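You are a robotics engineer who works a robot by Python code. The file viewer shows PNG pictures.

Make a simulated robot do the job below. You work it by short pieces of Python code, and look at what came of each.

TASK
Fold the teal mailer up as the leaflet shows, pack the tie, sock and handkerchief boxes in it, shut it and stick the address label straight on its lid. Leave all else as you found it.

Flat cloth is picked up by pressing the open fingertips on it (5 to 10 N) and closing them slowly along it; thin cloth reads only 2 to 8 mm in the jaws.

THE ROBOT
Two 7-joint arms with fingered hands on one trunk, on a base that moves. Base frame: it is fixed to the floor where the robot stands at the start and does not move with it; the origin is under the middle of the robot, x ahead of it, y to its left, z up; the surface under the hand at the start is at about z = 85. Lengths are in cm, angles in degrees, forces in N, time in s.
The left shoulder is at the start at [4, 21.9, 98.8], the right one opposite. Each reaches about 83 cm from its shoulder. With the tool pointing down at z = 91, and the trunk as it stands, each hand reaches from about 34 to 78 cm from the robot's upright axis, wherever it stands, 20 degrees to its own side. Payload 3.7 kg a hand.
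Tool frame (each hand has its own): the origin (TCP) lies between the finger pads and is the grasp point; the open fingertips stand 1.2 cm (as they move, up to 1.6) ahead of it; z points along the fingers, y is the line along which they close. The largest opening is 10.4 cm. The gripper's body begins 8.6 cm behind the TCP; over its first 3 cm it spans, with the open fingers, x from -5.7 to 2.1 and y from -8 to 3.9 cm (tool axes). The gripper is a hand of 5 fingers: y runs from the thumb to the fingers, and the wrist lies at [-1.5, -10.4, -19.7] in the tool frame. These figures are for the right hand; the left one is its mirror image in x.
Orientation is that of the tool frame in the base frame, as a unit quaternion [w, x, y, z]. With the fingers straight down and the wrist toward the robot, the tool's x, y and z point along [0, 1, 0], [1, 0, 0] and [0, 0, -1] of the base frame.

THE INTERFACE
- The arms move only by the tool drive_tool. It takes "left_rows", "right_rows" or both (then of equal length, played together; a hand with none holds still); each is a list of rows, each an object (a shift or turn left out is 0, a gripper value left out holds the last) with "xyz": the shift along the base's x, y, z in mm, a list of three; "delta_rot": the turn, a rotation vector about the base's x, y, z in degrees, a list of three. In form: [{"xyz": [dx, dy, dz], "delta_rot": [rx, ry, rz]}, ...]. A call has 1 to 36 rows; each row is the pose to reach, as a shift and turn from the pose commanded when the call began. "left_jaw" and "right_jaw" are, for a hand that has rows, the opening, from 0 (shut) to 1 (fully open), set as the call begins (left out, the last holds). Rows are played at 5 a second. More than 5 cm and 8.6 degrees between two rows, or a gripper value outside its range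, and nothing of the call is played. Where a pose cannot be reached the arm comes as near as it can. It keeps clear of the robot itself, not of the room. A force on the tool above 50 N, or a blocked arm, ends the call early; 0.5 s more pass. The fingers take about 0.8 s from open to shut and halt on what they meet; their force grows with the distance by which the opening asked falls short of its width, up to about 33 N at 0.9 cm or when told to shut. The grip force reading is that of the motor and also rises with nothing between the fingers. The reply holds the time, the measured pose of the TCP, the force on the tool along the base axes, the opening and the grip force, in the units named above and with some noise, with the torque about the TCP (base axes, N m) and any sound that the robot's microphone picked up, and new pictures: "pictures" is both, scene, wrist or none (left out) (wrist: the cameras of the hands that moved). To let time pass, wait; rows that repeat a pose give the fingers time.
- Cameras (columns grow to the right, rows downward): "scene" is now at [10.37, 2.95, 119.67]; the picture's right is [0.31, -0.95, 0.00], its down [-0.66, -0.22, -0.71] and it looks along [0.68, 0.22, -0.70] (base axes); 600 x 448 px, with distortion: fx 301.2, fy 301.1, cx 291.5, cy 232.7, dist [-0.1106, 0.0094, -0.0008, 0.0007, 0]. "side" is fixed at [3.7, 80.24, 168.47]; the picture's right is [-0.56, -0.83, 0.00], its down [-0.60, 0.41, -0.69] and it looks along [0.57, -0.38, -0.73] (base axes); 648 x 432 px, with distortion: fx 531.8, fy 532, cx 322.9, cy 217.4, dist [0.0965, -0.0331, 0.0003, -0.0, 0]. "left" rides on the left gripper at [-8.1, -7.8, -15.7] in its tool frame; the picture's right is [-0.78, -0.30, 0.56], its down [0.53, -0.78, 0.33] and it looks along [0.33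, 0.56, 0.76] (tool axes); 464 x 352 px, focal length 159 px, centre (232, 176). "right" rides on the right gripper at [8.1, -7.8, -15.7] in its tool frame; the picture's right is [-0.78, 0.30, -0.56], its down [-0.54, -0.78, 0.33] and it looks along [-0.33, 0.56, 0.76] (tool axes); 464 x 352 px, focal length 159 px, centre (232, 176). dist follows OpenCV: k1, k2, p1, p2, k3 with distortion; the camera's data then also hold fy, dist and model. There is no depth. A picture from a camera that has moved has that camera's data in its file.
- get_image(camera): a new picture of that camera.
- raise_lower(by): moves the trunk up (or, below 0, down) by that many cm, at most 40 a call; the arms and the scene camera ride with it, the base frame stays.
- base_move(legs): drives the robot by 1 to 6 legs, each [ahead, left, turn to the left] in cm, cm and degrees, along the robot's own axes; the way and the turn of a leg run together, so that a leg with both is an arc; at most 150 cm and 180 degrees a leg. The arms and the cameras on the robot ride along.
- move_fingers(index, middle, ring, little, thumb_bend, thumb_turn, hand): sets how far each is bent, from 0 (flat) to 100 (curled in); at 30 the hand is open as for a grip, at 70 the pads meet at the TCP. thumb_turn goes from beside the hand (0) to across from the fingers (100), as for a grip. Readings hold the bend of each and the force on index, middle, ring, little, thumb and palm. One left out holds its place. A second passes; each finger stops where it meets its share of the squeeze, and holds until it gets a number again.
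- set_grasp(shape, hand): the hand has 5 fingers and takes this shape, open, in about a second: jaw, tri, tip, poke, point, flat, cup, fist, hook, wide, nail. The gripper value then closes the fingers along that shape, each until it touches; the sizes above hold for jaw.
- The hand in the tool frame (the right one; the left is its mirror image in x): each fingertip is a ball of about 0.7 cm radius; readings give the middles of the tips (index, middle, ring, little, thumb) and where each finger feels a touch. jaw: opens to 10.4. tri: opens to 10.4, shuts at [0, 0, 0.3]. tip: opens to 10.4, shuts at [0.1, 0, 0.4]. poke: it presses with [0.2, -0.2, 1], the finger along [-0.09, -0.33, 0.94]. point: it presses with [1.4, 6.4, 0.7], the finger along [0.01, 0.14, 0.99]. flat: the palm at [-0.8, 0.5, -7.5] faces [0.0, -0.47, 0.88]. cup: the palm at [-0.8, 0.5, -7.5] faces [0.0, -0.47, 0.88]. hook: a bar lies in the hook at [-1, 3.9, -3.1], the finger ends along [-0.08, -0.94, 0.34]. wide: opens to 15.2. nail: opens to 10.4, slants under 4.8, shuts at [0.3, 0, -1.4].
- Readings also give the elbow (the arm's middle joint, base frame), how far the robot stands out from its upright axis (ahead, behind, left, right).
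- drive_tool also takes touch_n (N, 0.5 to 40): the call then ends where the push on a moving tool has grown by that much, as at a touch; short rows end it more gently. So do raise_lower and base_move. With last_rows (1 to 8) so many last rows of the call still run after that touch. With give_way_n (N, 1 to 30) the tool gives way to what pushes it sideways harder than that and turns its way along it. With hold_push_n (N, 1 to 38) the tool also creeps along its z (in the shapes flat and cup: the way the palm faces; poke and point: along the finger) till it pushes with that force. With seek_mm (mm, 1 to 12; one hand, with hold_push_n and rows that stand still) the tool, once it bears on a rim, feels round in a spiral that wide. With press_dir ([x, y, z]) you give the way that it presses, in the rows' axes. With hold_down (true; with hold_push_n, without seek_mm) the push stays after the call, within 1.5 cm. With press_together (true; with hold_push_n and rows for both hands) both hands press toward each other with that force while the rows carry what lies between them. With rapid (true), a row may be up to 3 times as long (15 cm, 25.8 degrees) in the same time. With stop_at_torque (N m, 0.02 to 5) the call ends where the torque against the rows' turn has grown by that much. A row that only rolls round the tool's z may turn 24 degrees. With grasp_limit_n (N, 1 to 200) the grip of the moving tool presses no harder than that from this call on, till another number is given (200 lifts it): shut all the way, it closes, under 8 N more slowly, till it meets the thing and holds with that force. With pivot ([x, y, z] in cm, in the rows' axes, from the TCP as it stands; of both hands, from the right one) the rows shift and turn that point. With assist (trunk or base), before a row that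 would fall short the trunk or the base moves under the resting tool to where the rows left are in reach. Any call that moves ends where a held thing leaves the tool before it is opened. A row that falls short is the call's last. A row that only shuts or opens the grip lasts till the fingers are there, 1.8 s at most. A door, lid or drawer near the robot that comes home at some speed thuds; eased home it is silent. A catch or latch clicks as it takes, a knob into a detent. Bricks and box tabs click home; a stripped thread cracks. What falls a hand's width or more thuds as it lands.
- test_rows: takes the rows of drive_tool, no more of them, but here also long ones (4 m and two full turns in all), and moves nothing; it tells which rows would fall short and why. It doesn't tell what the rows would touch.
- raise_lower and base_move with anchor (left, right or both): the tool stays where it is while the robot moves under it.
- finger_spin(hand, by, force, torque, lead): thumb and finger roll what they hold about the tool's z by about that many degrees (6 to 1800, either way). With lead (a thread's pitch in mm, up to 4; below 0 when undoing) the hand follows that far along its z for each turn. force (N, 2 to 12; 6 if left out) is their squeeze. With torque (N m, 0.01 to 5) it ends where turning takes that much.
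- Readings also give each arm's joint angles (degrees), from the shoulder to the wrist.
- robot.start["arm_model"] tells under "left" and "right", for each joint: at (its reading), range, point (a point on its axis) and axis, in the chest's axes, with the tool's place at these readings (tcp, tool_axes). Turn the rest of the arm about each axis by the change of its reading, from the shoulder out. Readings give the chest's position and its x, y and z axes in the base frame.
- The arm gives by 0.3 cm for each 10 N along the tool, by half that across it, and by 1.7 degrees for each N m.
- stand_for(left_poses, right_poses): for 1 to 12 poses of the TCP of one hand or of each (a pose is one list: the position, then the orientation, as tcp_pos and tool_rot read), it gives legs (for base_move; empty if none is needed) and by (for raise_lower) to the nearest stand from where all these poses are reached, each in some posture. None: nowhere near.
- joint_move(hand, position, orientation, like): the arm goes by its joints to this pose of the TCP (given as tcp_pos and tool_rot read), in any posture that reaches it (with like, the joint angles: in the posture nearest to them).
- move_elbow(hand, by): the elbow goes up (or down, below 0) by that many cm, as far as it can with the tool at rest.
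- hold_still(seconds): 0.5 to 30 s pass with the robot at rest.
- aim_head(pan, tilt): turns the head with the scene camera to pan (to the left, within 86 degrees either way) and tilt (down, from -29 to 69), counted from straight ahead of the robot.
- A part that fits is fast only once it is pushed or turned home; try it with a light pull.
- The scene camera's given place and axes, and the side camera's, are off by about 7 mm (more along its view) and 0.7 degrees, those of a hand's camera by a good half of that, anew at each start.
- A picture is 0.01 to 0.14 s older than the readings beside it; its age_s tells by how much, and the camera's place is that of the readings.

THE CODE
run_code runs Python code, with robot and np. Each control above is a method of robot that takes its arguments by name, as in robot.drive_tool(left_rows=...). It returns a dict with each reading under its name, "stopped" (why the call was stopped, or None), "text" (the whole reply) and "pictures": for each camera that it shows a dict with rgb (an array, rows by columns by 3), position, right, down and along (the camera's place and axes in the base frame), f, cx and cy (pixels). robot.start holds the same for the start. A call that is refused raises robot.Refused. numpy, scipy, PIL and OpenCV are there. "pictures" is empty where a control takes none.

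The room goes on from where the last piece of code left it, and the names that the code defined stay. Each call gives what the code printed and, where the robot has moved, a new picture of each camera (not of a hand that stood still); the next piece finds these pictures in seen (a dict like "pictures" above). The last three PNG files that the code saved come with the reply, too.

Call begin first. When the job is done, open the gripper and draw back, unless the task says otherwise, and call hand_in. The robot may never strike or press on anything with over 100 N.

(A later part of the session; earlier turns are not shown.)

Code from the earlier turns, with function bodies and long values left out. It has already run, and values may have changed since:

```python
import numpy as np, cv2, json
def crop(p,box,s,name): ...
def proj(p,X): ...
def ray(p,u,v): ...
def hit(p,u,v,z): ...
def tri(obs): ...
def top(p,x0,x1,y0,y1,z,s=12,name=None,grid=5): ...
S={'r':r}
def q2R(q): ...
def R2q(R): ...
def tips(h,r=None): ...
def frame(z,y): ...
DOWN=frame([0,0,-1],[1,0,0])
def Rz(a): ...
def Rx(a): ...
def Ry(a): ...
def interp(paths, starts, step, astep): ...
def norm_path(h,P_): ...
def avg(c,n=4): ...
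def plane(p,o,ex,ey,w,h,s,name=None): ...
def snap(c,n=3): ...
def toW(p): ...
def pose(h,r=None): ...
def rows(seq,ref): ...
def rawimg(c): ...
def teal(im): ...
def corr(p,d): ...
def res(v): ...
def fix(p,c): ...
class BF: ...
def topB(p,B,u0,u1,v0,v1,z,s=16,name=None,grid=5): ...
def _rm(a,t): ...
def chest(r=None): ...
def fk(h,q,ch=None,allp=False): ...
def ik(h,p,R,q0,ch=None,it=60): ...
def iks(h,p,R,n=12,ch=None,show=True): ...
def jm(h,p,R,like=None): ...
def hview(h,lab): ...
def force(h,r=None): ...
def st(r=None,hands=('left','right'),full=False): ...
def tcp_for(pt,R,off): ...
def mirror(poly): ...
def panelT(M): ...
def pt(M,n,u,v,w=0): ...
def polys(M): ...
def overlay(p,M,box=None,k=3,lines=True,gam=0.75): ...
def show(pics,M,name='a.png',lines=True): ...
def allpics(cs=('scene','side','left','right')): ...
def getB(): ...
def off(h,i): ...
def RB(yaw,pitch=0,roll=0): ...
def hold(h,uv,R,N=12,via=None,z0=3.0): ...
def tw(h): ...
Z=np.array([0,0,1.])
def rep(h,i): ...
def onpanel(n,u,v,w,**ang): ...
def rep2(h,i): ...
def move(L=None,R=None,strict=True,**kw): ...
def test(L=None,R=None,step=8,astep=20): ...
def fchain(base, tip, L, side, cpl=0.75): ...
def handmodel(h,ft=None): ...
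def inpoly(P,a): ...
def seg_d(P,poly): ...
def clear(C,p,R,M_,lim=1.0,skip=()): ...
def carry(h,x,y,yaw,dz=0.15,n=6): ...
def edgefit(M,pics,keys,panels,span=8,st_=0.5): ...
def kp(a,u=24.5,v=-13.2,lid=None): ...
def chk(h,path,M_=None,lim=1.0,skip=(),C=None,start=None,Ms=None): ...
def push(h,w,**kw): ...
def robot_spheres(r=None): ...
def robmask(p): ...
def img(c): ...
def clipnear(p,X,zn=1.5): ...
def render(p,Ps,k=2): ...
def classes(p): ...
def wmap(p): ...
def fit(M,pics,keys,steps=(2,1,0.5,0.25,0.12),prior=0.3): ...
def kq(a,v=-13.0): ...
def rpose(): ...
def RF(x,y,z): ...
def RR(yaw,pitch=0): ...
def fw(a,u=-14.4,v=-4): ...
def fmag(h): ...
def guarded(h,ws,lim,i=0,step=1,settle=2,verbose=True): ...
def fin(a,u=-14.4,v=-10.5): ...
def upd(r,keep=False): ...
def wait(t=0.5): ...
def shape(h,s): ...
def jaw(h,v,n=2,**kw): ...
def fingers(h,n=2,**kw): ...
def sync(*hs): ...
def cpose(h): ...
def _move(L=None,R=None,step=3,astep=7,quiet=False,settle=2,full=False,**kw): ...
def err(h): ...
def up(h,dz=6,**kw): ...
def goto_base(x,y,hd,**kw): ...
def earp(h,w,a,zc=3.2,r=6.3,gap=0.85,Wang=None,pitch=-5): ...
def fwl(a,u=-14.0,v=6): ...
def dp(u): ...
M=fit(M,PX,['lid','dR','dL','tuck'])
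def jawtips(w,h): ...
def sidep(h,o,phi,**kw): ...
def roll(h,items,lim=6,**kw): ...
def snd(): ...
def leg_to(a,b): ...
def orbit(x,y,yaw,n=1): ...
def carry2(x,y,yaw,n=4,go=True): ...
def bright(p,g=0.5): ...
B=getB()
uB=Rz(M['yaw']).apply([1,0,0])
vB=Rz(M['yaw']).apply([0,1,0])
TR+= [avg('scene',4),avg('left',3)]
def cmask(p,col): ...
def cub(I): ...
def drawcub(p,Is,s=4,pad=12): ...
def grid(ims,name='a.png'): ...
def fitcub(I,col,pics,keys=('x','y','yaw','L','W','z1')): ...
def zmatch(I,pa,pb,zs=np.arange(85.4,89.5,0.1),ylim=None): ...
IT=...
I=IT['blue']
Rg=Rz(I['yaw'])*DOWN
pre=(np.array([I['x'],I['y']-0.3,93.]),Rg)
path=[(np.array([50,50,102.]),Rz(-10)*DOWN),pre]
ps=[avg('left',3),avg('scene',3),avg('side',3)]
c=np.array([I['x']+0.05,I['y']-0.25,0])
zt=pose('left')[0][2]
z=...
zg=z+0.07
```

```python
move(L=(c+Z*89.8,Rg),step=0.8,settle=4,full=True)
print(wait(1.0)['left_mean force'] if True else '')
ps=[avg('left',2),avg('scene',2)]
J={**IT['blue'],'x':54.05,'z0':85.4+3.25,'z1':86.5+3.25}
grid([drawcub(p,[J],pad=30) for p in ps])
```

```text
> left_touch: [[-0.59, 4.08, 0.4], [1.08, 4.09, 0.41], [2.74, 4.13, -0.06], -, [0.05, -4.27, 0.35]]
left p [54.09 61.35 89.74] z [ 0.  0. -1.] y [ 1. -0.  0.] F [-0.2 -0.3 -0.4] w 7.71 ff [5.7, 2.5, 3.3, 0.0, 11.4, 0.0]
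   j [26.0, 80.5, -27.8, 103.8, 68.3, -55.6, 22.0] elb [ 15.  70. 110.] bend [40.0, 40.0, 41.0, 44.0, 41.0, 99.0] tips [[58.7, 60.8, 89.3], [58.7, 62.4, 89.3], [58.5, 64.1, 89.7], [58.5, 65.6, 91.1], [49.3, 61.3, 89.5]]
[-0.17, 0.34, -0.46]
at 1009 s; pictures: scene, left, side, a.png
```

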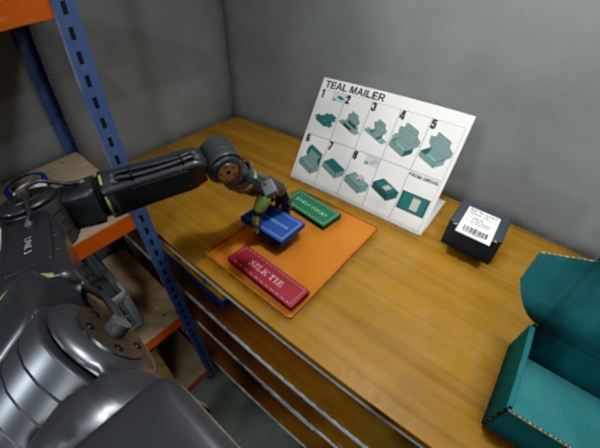

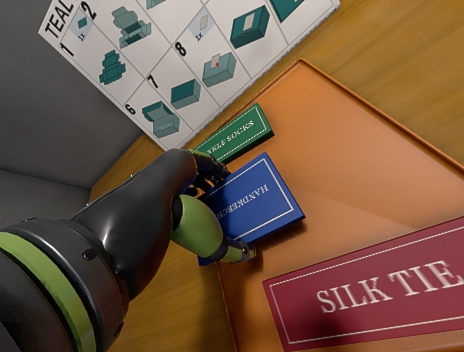

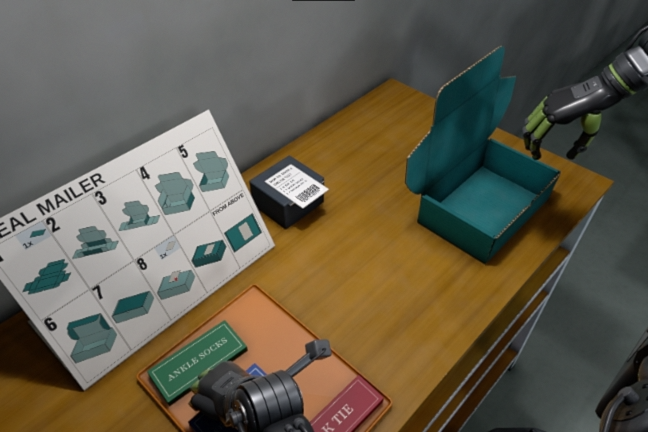

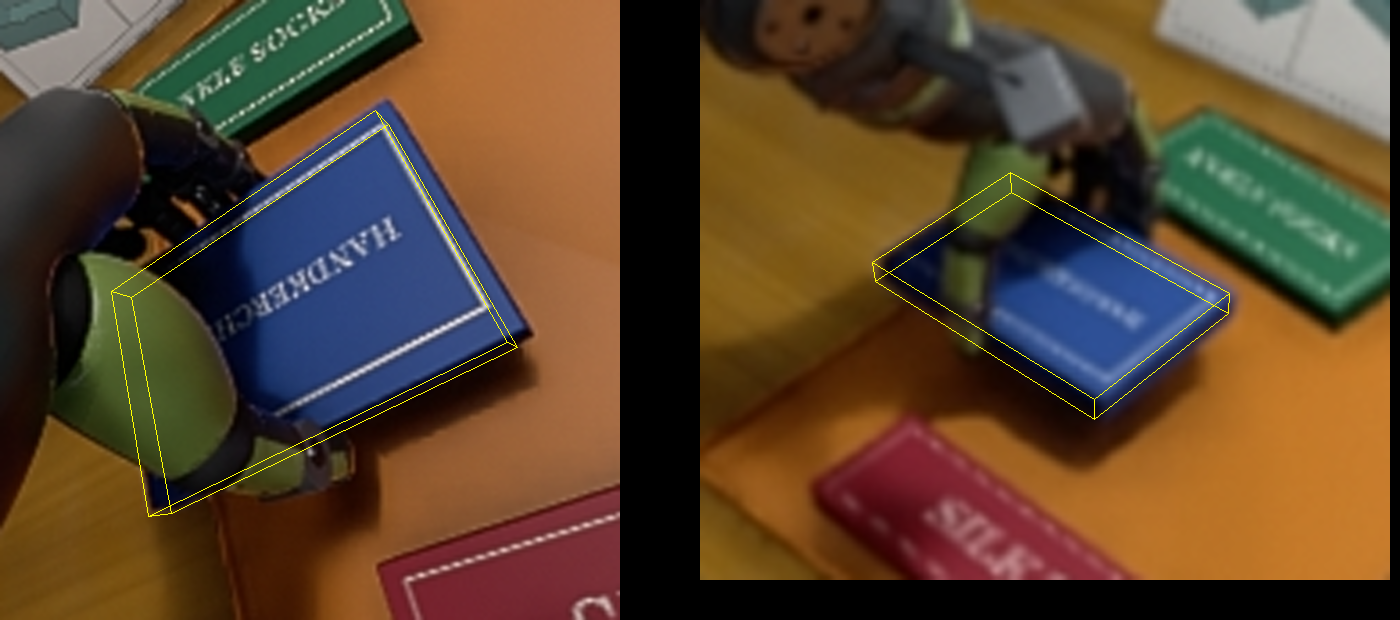

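```python
def to_box(Rg_,uv=(0.3,0),dy=-0.3):
    global B,uB,vB
    p,R=cpose('left')
    move(L=[(np.array([p[0],p[1],97.]),R),(np.array([50,40,101.]),Rg_)],step=2.5,astep=5,quiet=True)
    upd(robot.aim_head(pan=10,tilt=47))
    goto_base(7.0,-18.0,0); sync('left'); sync('right')
    B=getB(); uB=Rz(M['yaw']).apply([1,0,0]); vB=Rz(M['yaw']).apply([0,1,0])
    tgt=(B(uv[0],uv[1]+dy,12),Rg_)
    move(L=[(tgt[0]+Z*4,Rg_),tgt],step=2.5,full=True)
Rp=Rz(M['yaw']-2)*DOWN
to_box(Rp)
chk('left',[(B(0.3,-0.3,1.6),Rp)],lim=1.5)
ps=allpics(); M2=fit(M,ps[:2],['x','y','yaw','lid']); show(ps,M2,'a.png',lines=True)
```

```text
base [  6.9 -18.5   0. ] None chest z 114.44
  > left_touch: [[-0.58, 4.0, 0.4], [1.09, 4.0, 0.44], [2.81, 4.03, -0.04], -, [-0.05, -4.42, 0.11]]
left p [52.53 -5.84 96.95] z [-0. -0. -1.] y [ 1.   -0.03 -0.  ] F [ 0.  -0.2 -0.9] w 7.83 ff [6.4, 1.9, 3.1, 0.1, 11.5, 0.1]
   j [69.6, 40.3, -60.9, 124.7, 48.8, -100.0, 67.6] elb [ 35.  23. 106.] bend [41.0, 40.0, 41.0, 44.0, 39.0, 99.0] tips [[57.0, -6.6, 96.5], [57.2, -4.9, 96.5], [57.0, -3.2, 96.9], [57.1, -1.7, 98.3], [47.6, -5.7, 96.7]]
  seg 0 {'middle/lid': 1.2, 'middle/K': 1.1, 'index/base': 0.1, 'middle/base': 0.1, 'ring/base': 0.6, 'thumb/base': 0.3, 'middle/table': 0.3}
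{'x': 52.4, 'y': -5.2, 'yaw': 0.4, 'lid': -4.5}
at 1020 s; pictures: scene, right, left, side, a.png
```

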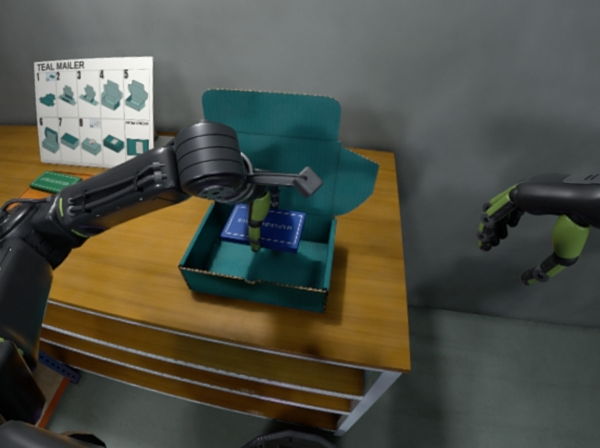

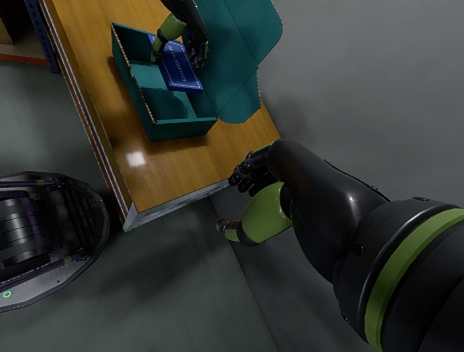

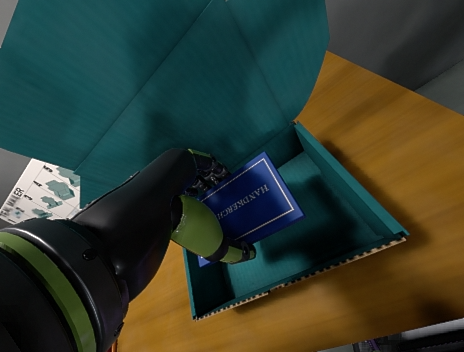

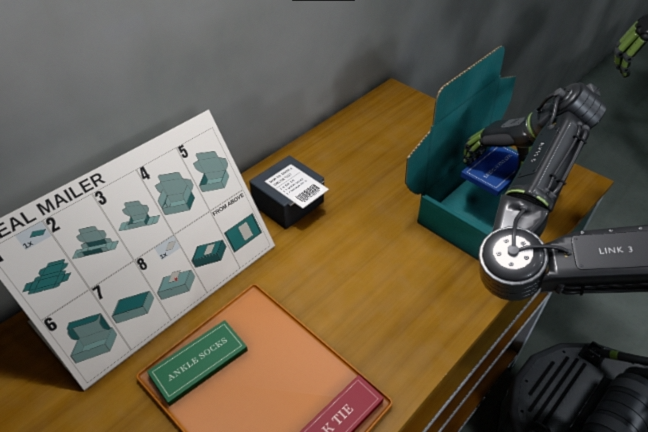

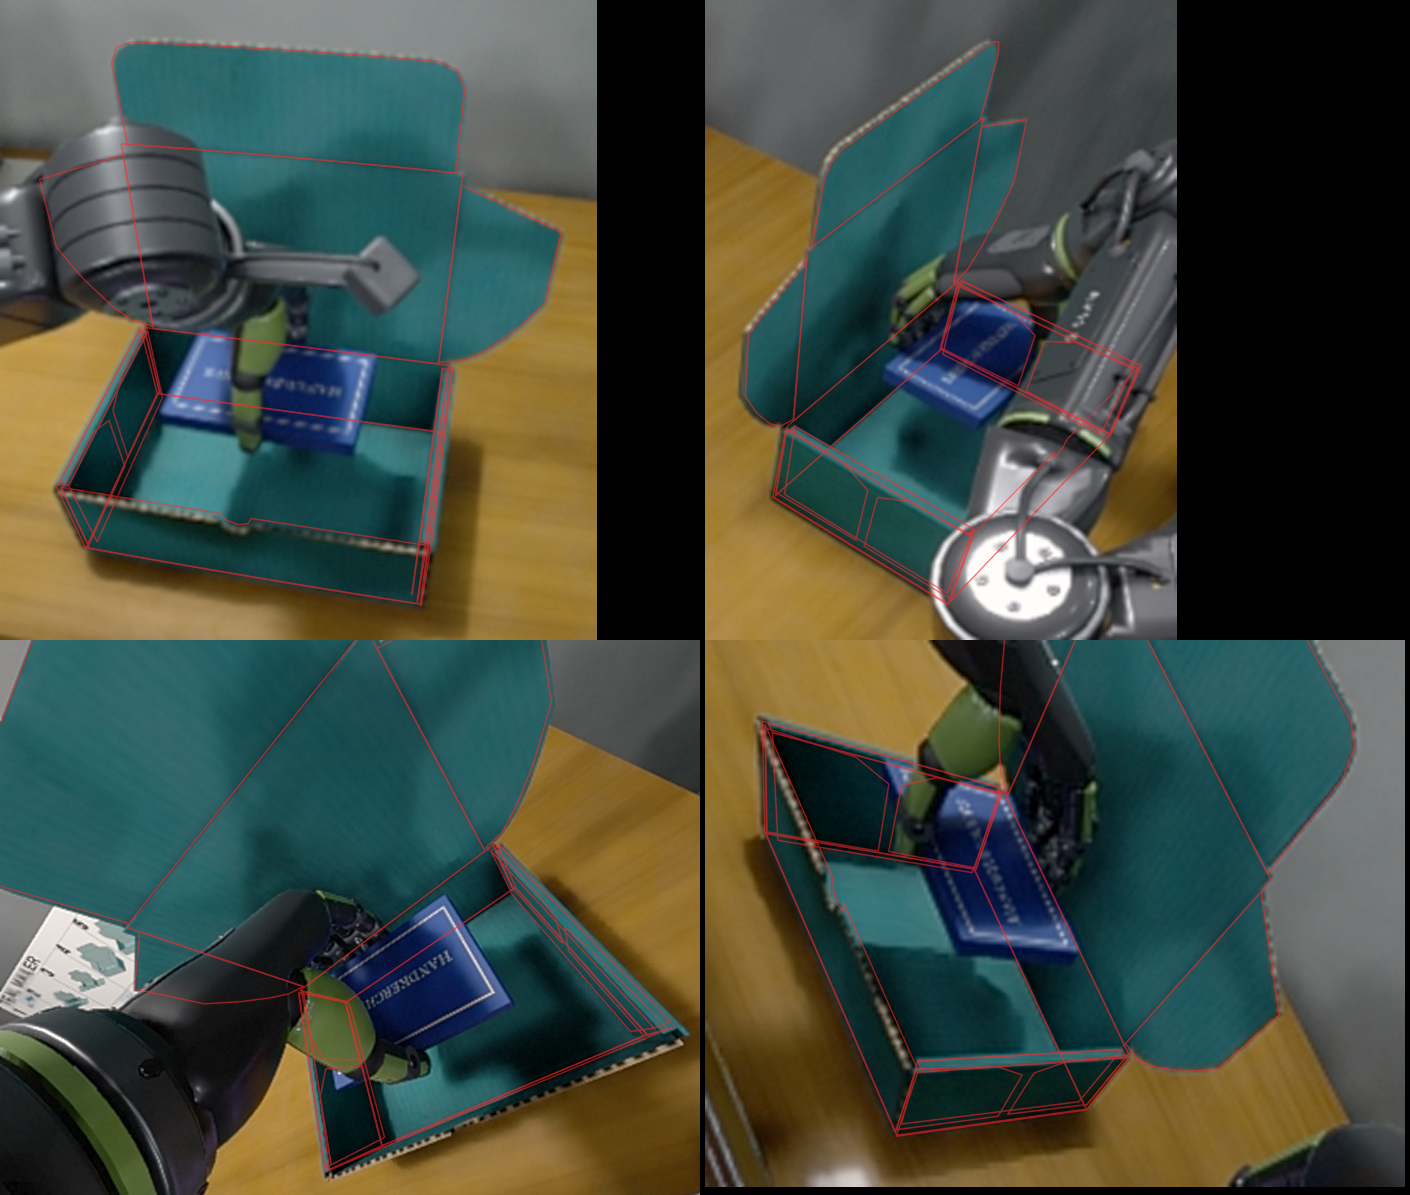

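```python
M.update(M2); B=getB()
def put(uv,Rp,ztouch,wopen,dy=-0.3):
    move(L=(B(uv[0],uv[1]+dy,ztouch-85+1.6),Rp),step=1.5,touch_n=3,settle=1,quiet=True)
    if S['r']['stopped']: st(full=True); raise Exception('early touch')
    move(L=(B(uv[0],uv[1]+dy,ztouch-85-0.5),Rp),step=0.25,touch_n=1.8,settle=0,quiet=True); print(S['r']['stopped'] and 'touch',pose('left')[0],force('left').round(1))
    sync('left'); jaw('left',wopen,4,grasp_limit_n=200); st(hands=('left',))
    p,R=pose('left'); move(L=[(p+Z*3,R),(p+Z*13-uB*2,R)],step=2,quiet=True); print(snd())
put((0.3,0),Rp,86.4,0.88)
ps=allpics(); show(ps,M,'a.png',lines=False)
```

```text
touch [52.54 -5.44 86.51] [-0.3 -0.6  0.3]
left p [52.55 -5.43 86.51] z [-0.  0. -1.] y [ 1.   -0.03 -0.  ] F [-0.1 -0.1  0.1] w 9.09 ff [0.0, 0.0, 0.0, 0.1, 0.1, 0.0]
[]
at 1031 s; pictures: scene, left, side, a.png
```

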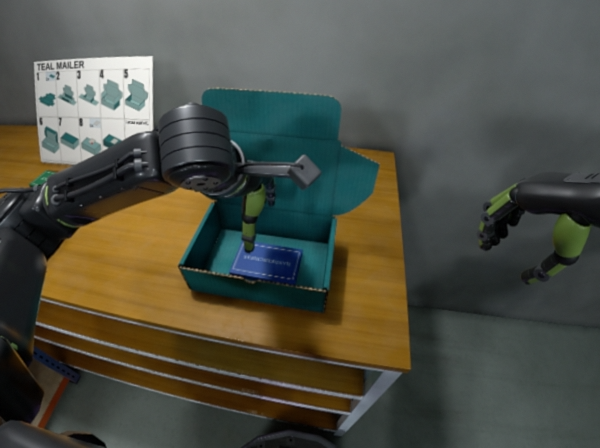

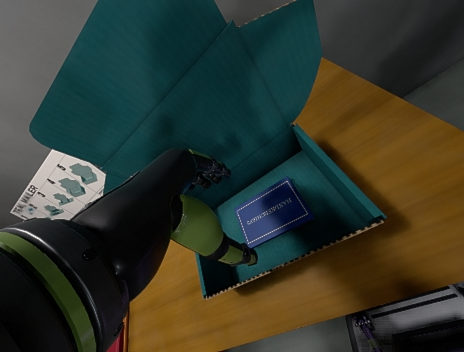

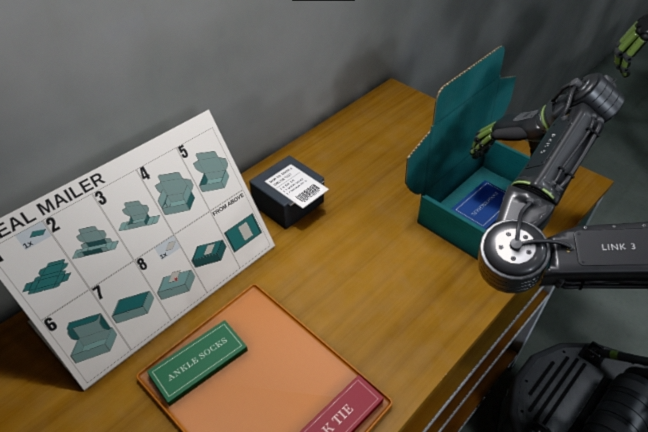

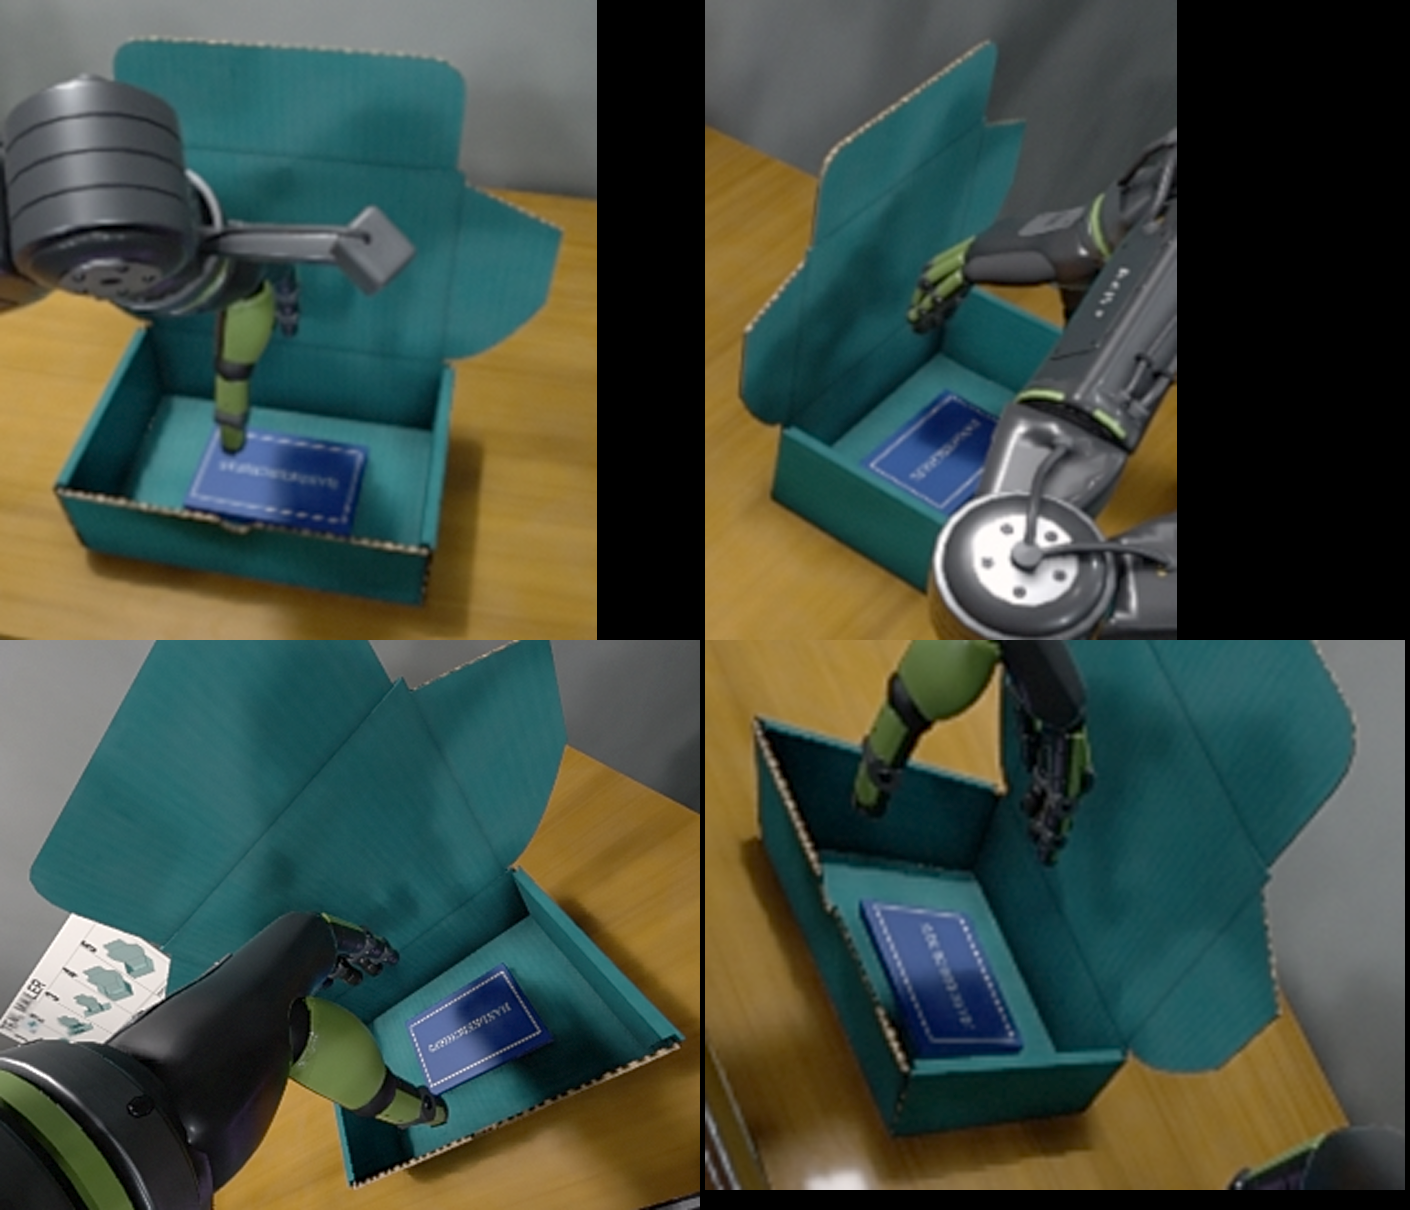

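```python
def to_tray(I,z=93.,w=0.85):
    p,R=cpose('left'); move(L=(np.array([49,5,102.]),Rz(-5)*DOWN),quiet=True)
    upd(robot.aim_head(pan=38,tilt=42))
    goto_base(7.0,17.0,0); sync('left'); sync('right')
    Rg=Rz(I['yaw'])*DOWN; pre=(np.array([I['x'],I['y']-0.3,z]),Rg)
    assert test(L=[(pre[0]+Z*5,Rg),(pre[0]-Z*6.5,Rg)])
    move(L=[(pre[0]+Z*5,Rg),pre],left_jaw=w,full=True); print(S['r']['stands out'])
    return Rg
I=IT['green']; Rg=to_tray(I,z=91.5)
ps=[avg('left',3),avg('scene',3),avg('side',3)]
grid([top(ps[0],60,76,48,70,86.8,31,grid=2),top(ps[1],60,76,48,70,86.8,31,grid=2),top(ps[0],60,76,48,70,86.0,31,grid=2),top(TR[1],60,76,48,70,86.0,31,grid=2)])
```

```text
base [ 7.1 17.1  0. ] None chest z 114.28
left p [67.14 59.75 91.55] z [ 0.  0. -1.] y [ 0.99 -0.1   0.  ] F [-0.3 -0.   0.1] w 8.89 ff [0.0, 0.0, 0.0, 0.0, 0.0, 0.0]
   j [62.1, 57.1, -50.7, 72.8, 69.0, -62.7, 3.3] elb [ 28.  65. 107.] bend [36.0, 36.0, 36.0, 36.0, 36.0, 98.0] tips [[72.1, 58.6, 91.0], [72.2, 60.4, 91.1], [72.6, 61.9, 91.6], [72.8, 63.3, 93.2], [62.0, 60.3, 91.2]]
[67.9, 35.5, 55.0, 56.8]
at 1041 s; pictures: scene, right, left, side, a.png
```

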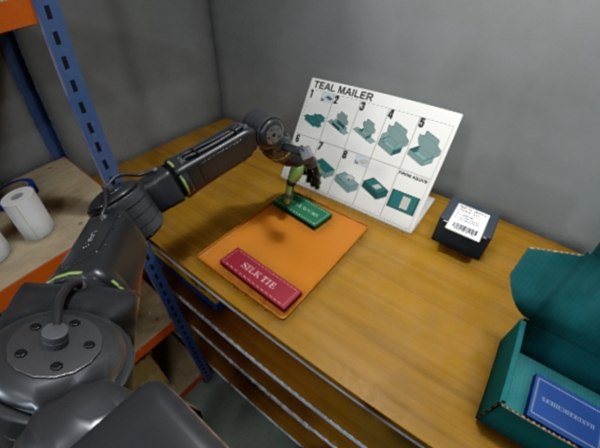

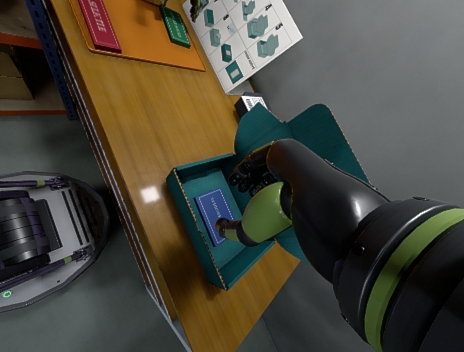

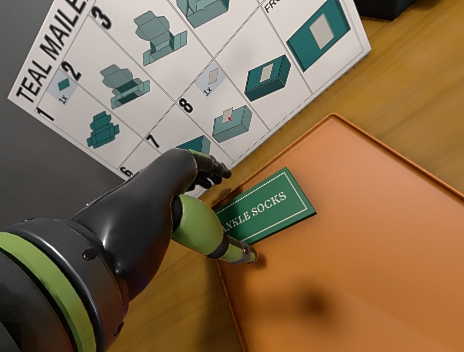

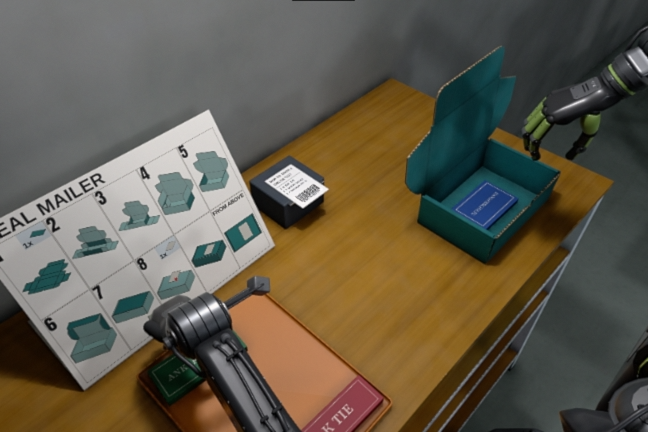

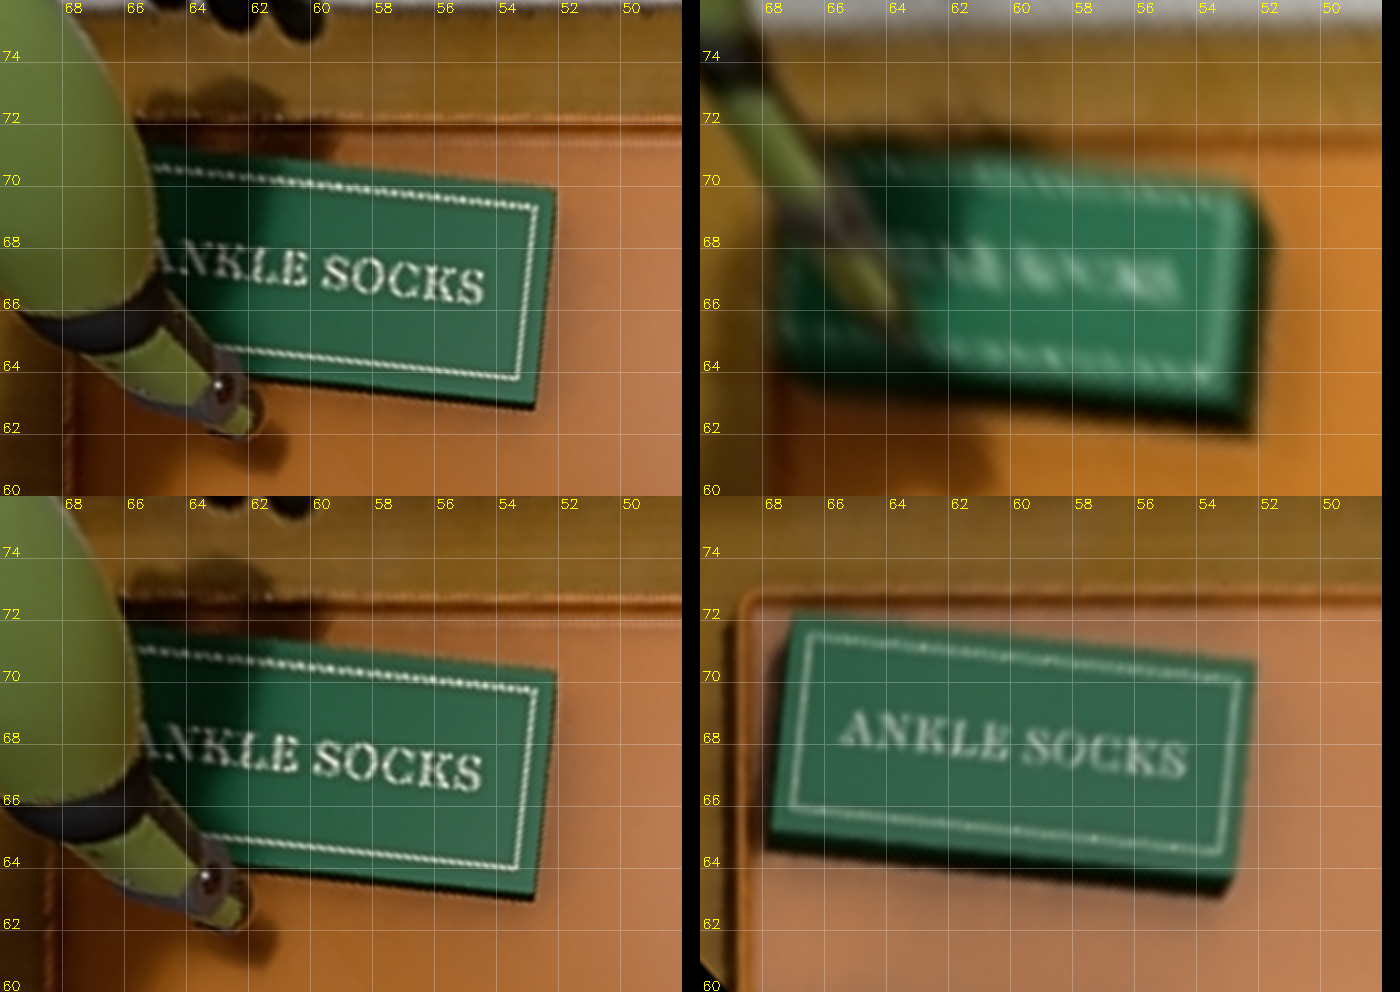

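```python
IT['green'].update(x=67.25,y=59.95,W=6.8,L=14.9)
p,R=cpose('left'); tp=tips('left'); dx=71.5-tp[1][0]; c=np.array([p[0]+dx,p[1],0])
move(L=(c+Z*88.6,Rg),settle=3,full=True)
tp=tips('left'); c[0]+=71.5-tp[1][0]
for z in (88.0,87.6,87.3,87.0,86.8):
    move(L=(c+Z*z,Rg),settle=2,quiet=True); print(z,tips('left')[1],force('left').round(1),S['r']['left_finger forces'])
    if fmag('left')>1.3: break
```

```text
left p [66.49 59.77 88.64] z [ 0.  0. -1.] y [ 0.99 -0.1   0.  ] F [ 0.1 -0.1 -0. ] w 8.89 ff [0.1, 0.1, 0.0, 0.0, 0.0, 0.1]
   j [58.2, 57.7, -50.8, 73.9, 68.5, -59.0, 4.0] elb [ 27.  65. 106.] bend [36.0, 36.0, 36.0, 36.0, 36.0, 98.0] tips [[71.5, 58.6, 88.1], [71.6, 60.4, 88.2], [72.0, 61.9, 88.7], [72.2, 63.3, 90.3], [61.4, 60.3, 88.3]]
88.0 [71.47 60.48 87.67] [ 0.1  0.1 -0.2] [0.0, 0.0, 0.1, 0.0, 0.0, 0.0]
87.6 [71.56 60.47 87.3 ] [-0.  -0.5  0.2] [0.0, 0.0, 0.1, 0.0, 0.0, 0.0]
87.3 [71.51 60.47 86.89] [-0. -0.  0.] [0.0, 0.0, 0.1, 0.0, 0.0, 0.0]
87.0 [71.61 60.42 86.63] [ 0.4 -0.3  0.4] [0.0, 0.1, 0.1, 0.1, 0.0, 0.0]
86.8 [71.54 60.42 86.41] [-0.4 -0.2 -0. ] [0.0, 0.0, 0.1, 0.1, 0.0, 0.0]
at 1046 s; pictures: scene, left, side
```

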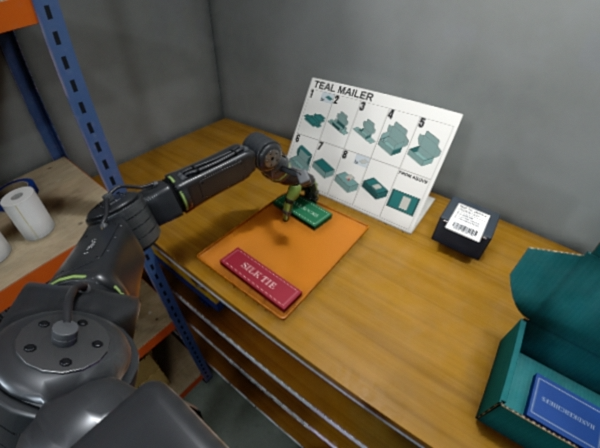

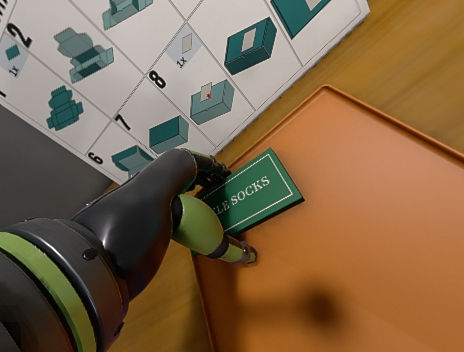

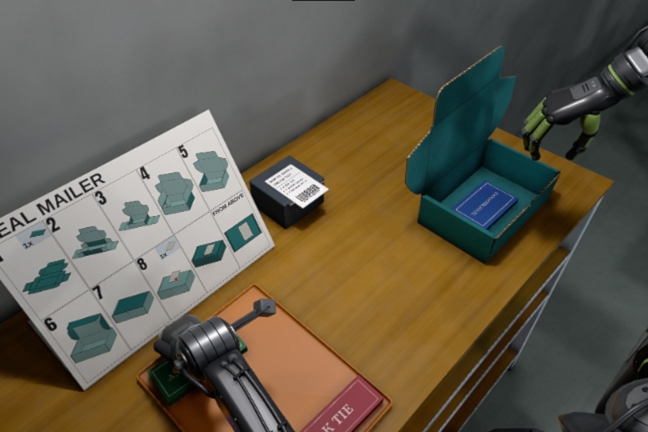

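```python
move(L=(c+Z*86.65,Rg),settle=2,quiet=True); print(force('left').round(1))
jaw('left',0.45,6,grasp_limit_n=12); st(hands=('left',),full=True)
move(L=(c+Z*89.8-np.array([0.5,0,0]),Rg),step=0.8,settle=4,full=True)
ps=[avg('left',2),avg('scene',2)]
p,R=pose('left'); J={**IT['green'],'x':p[0]-0.1,'y':p[1]+0.25,'z0':85.4+3.15,'z1':86.8+3.15}
grid([drawcub(q,[J],pad=30) for q in ps])
```

```text
[-0.3 -0.1  0.2]
  > left_touch: [[-0.63, 3.47, 0.4], [1.15, 3.42, 0.41], [2.73, 3.42, -0.03], -, [0.01, -3.46, 0.28]]
left p [66.39 59.93 86.73] z [ 0.  0. -1.] y [ 0.99 -0.1   0.  ] F [-0.1 -0.1  0.1] w 6.59 ff [5.7, 3.3, 1.3, 0.1, 10.4, 0.0]
   j [56.0, 57.5, -50.9, 73.3, 68.2, -56.6, 3.7] elb [ 27.  65. 106.] bend [45.0, 45.0, 46.0, 50.0, 44.0, 99.0] tips [[70.1, 58.9, 86.4], [70.4, 60.6, 86.3], [70.6, 62.3, 86.8], [70.3, 63.7, 87.9], [62.4, 60.3, 86.4]]
  > left_touch: [[-0.63, 3.43, 0.37], [1.07, 3.39, 0.36], [2.71, 3.36, -0.02], -, [-0.03, -3.55, 0.3]]
left p [66.03 59.74 89.89] z [ 0.  0. -1.] y [ 0.99 -0.1   0.  ] F [-0.  -0.1 -0.6] w 6.59 ff [5.5, 3.8, 1.8, 0.1, 11.1, 0.0]
   j [58.5, 59.0, -49.8, 76.0, 68.7, -60.8, 4.7] elb [ 27.  66. 106.] bend [45.0, 46.0, 46.0, 50.0, 44.0, 100.0] tips [[69.8, 58.7, 89.5], [70.0, 60.4, 89.4], [70.1, 62.1, 89.9], [69.9, 63.5, 91.1], [61.9, 60.2, 89.6]]
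at 1051 s; pictures: scene, left, side, a.png
```

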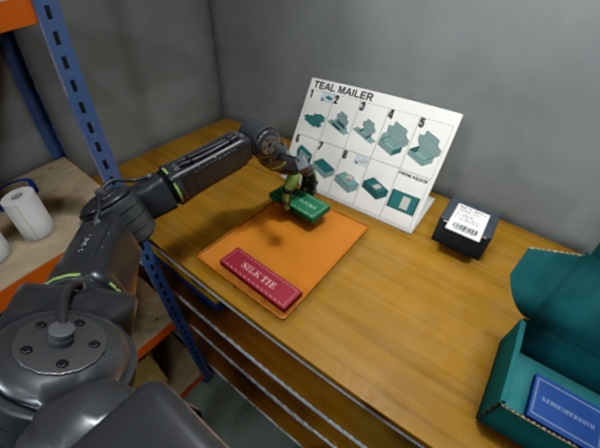

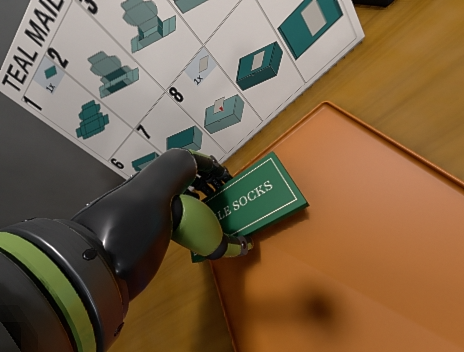

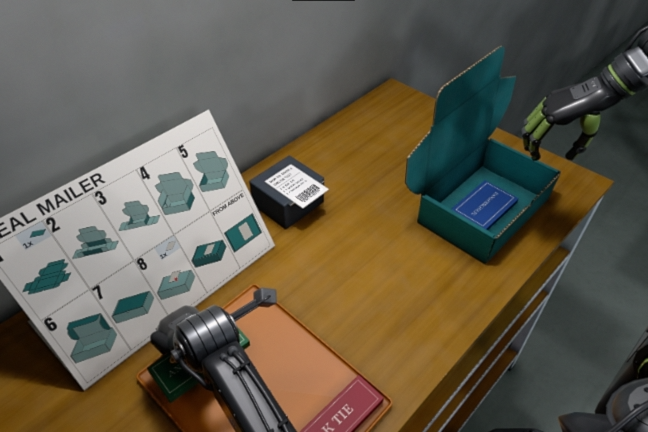

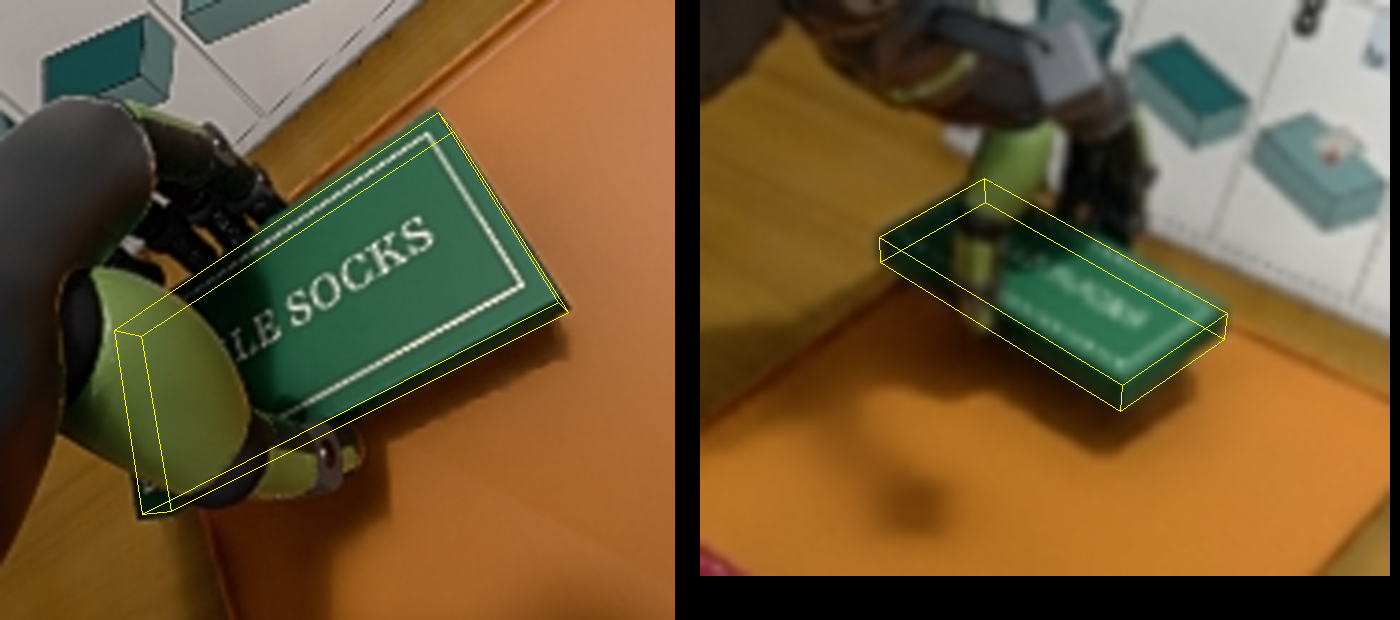

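```python
p,R=cpose('left'); move(L=(p+np.array([-4,0,5.]),R),step=1.5,quiet=True)
Rp=Rz(M['yaw'])*DOWN
to_box(Rp,(0.5,0))
put((0.5,0),Rp,87.7,0.76)
ps=allpics(); show(ps,M,'a.png',lines=False)
```

```text
base [  7.2 -17.5   0.2] None chest z 113.93
  > left_touch: [[-0.58, 3.38, 0.35], [1.14, 3.42, 0.42], [2.8, 3.32, -0.01], -, [-0.06, -3.48, 0.32]]
left p [52.94 -5.33 96.81] z [-0. -0. -1.] y [ 1.    0.01 -0.  ] F [ 0.1 -0.3 -0.7] w 6.51 ff [5.5, 4.0, 1.5, 0.1, 10.8, 0.0]
   j [73.2, 39.8, -64.7, 123.1, 49.6, -99.2, 70.9] elb [ 36.  23. 107.] bend [46.0, 46.0, 46.0, 50.0, 44.0, 100.0] tips [[56.8, -5.9, 96.4], [56.9, -4.2, 96.4], [56.9, -2.6, 96.9], [56.4, -1.1, 98.0], [48.9, -5.3, 96.5]]
touch [52.86 -5.51 87.99] [ 0.1 -0.7  0.7]
left p [52.9  -5.47 88.  ] z [-0. -0. -1.] y [ 1.    0.01 -0.  ] F [ 0.2 -0.1  0.2] w 8.08 ff [0.1, 0.0, 0.0, 0.1, 0.0, 0.0]
[]
at 1074 s; pictures: scene, right, left, side, a.png
```

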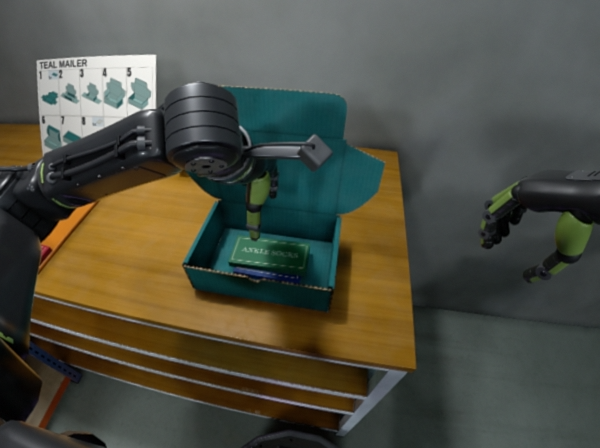

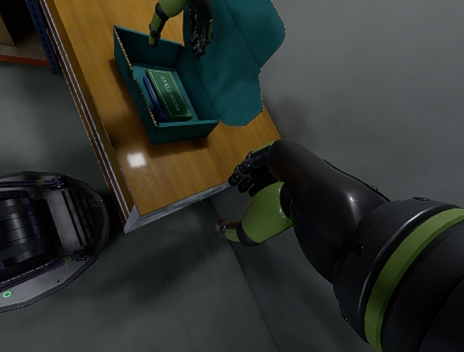

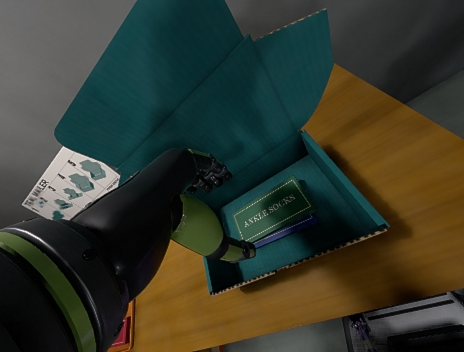

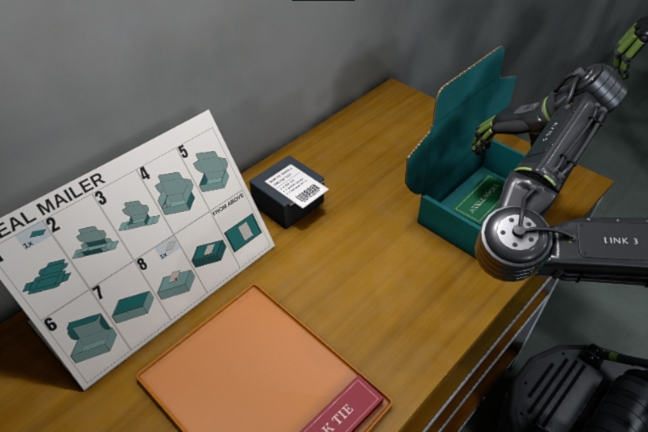

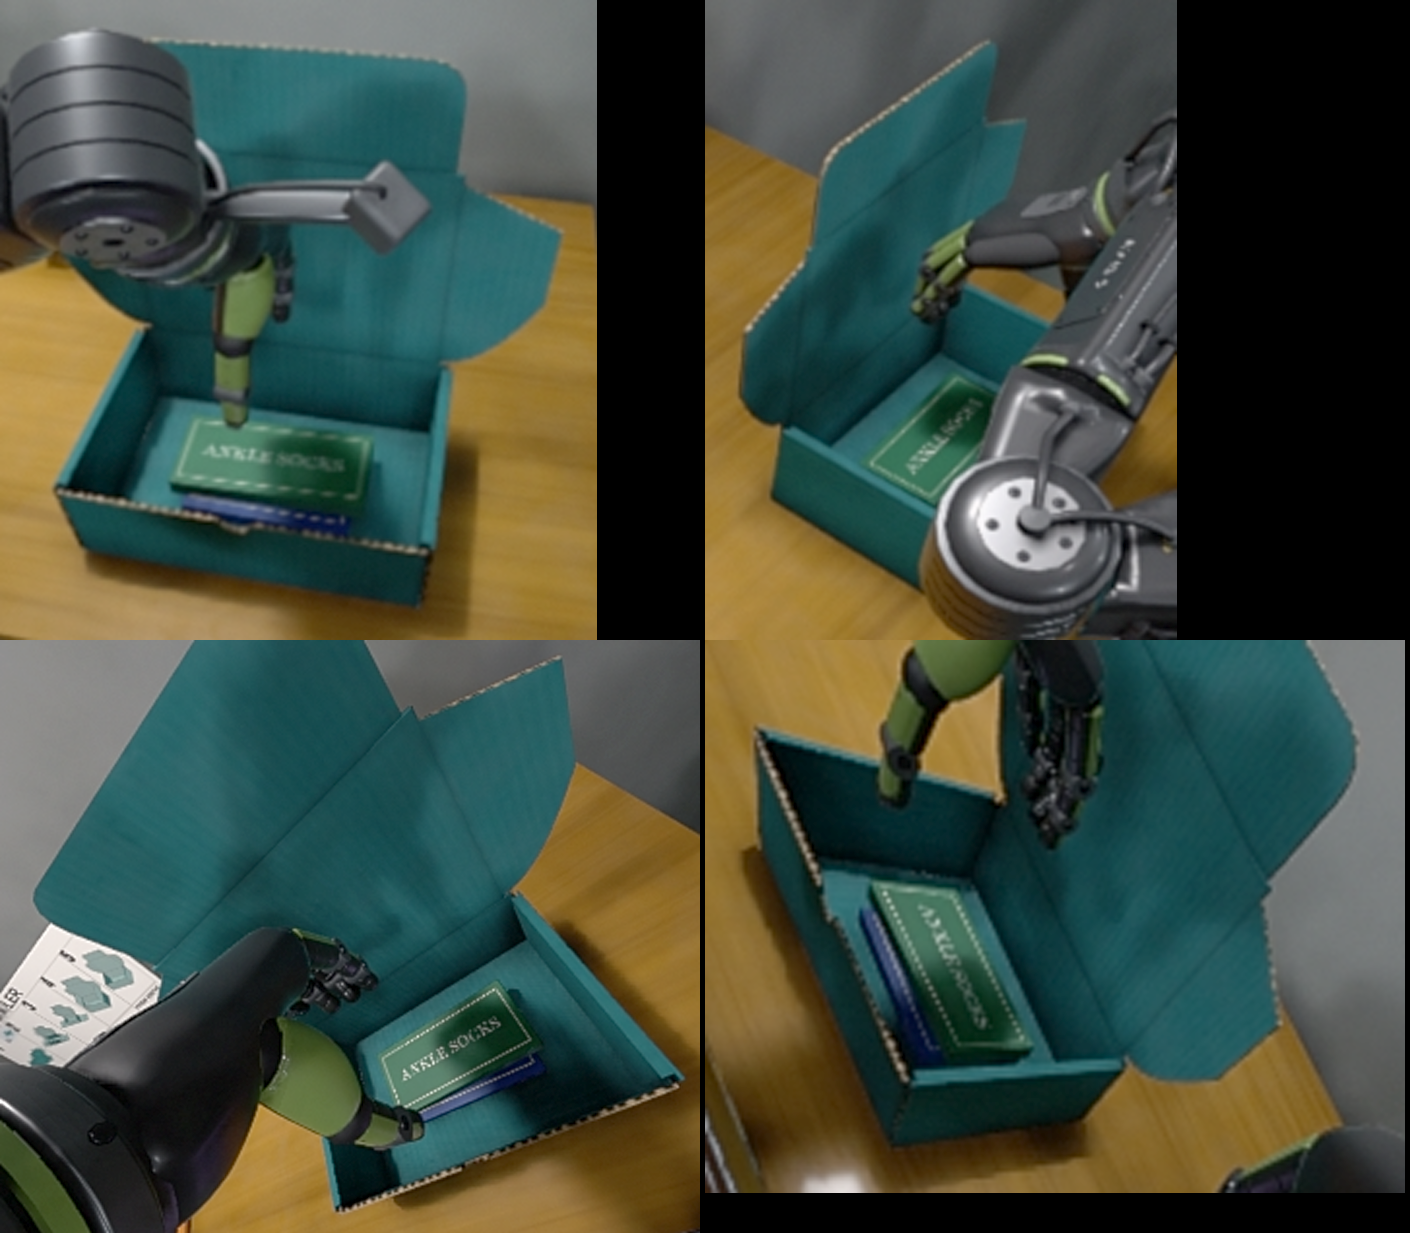

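```python
def to_tray(I,z=93.,w=0.85,base=(7,17)):
    p,R=cpose('left'); move(L=(np.array([49,5,102.]),Rz(-5)*DOWN),quiet=True)
    upd(robot.aim_head(pan=42,tilt=48))
    goto_base(base[0],base[1],0); sync('left'); sync('right')
    Rg=Rz(I['yaw'])*DOWN; pre=(np.array([I['x'],I['y']-0.3,z]),Rg)
    assert test(L=[(pre[0]+Z*5,Rg),(pre[0]-Z*5.5,Rg)])
    move(L=[(pre[0]+Z*5,Rg),pre],left_jaw=w,full=True); print(S['r']['stands out'])
    return Rg
I=IT['red']; Rg=to_tray({**I,'x':I['x']+5},z=91.5,w=0.78,base=(3,14))
ps=[avg('left',3),avg('scene',3),avg('side',3)]
grid([top(ps[0],36,50,42,64,86.9,31,grid=2),top(ps[1],36,50,42,64,86.9,31,grid=2),top(ps[0],36,50,42,64,86.2,31,grid=2),top(ps[1],36,50,42,64,86.2,31,grid=2)])
```

```text
base [ 2.7 14.1 -0.1] None chest z 114.22
left p [48.31 52.76 91.45] z [-0. -0. -1.] y [ 1.   -0.04 -0.  ] F [ 0.2 -0.  -0.2] w 8.27 ff [0.1, 0.1, 0.1, 0.1, 0.0, 0.1]
   j [56.0, 83.6, -59.6, 114.5, 65.8, -56.4, 34.1] elb [ 12.  67. 112.] bend [39.0, 39.0, 39.0, 40.0, 38.0, 98.0] tips [[53.0, 52.0, 91.0], [53.0, 53.7, 91.1], [53.2, 55.3, 91.3], [53.2, 56.8, 92.9], [43.4, 52.9, 91.1]]
[53.1, 35.7, 60.0, 56.7]
at 1084 s; pictures: scene, right, left, side, a.png
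```

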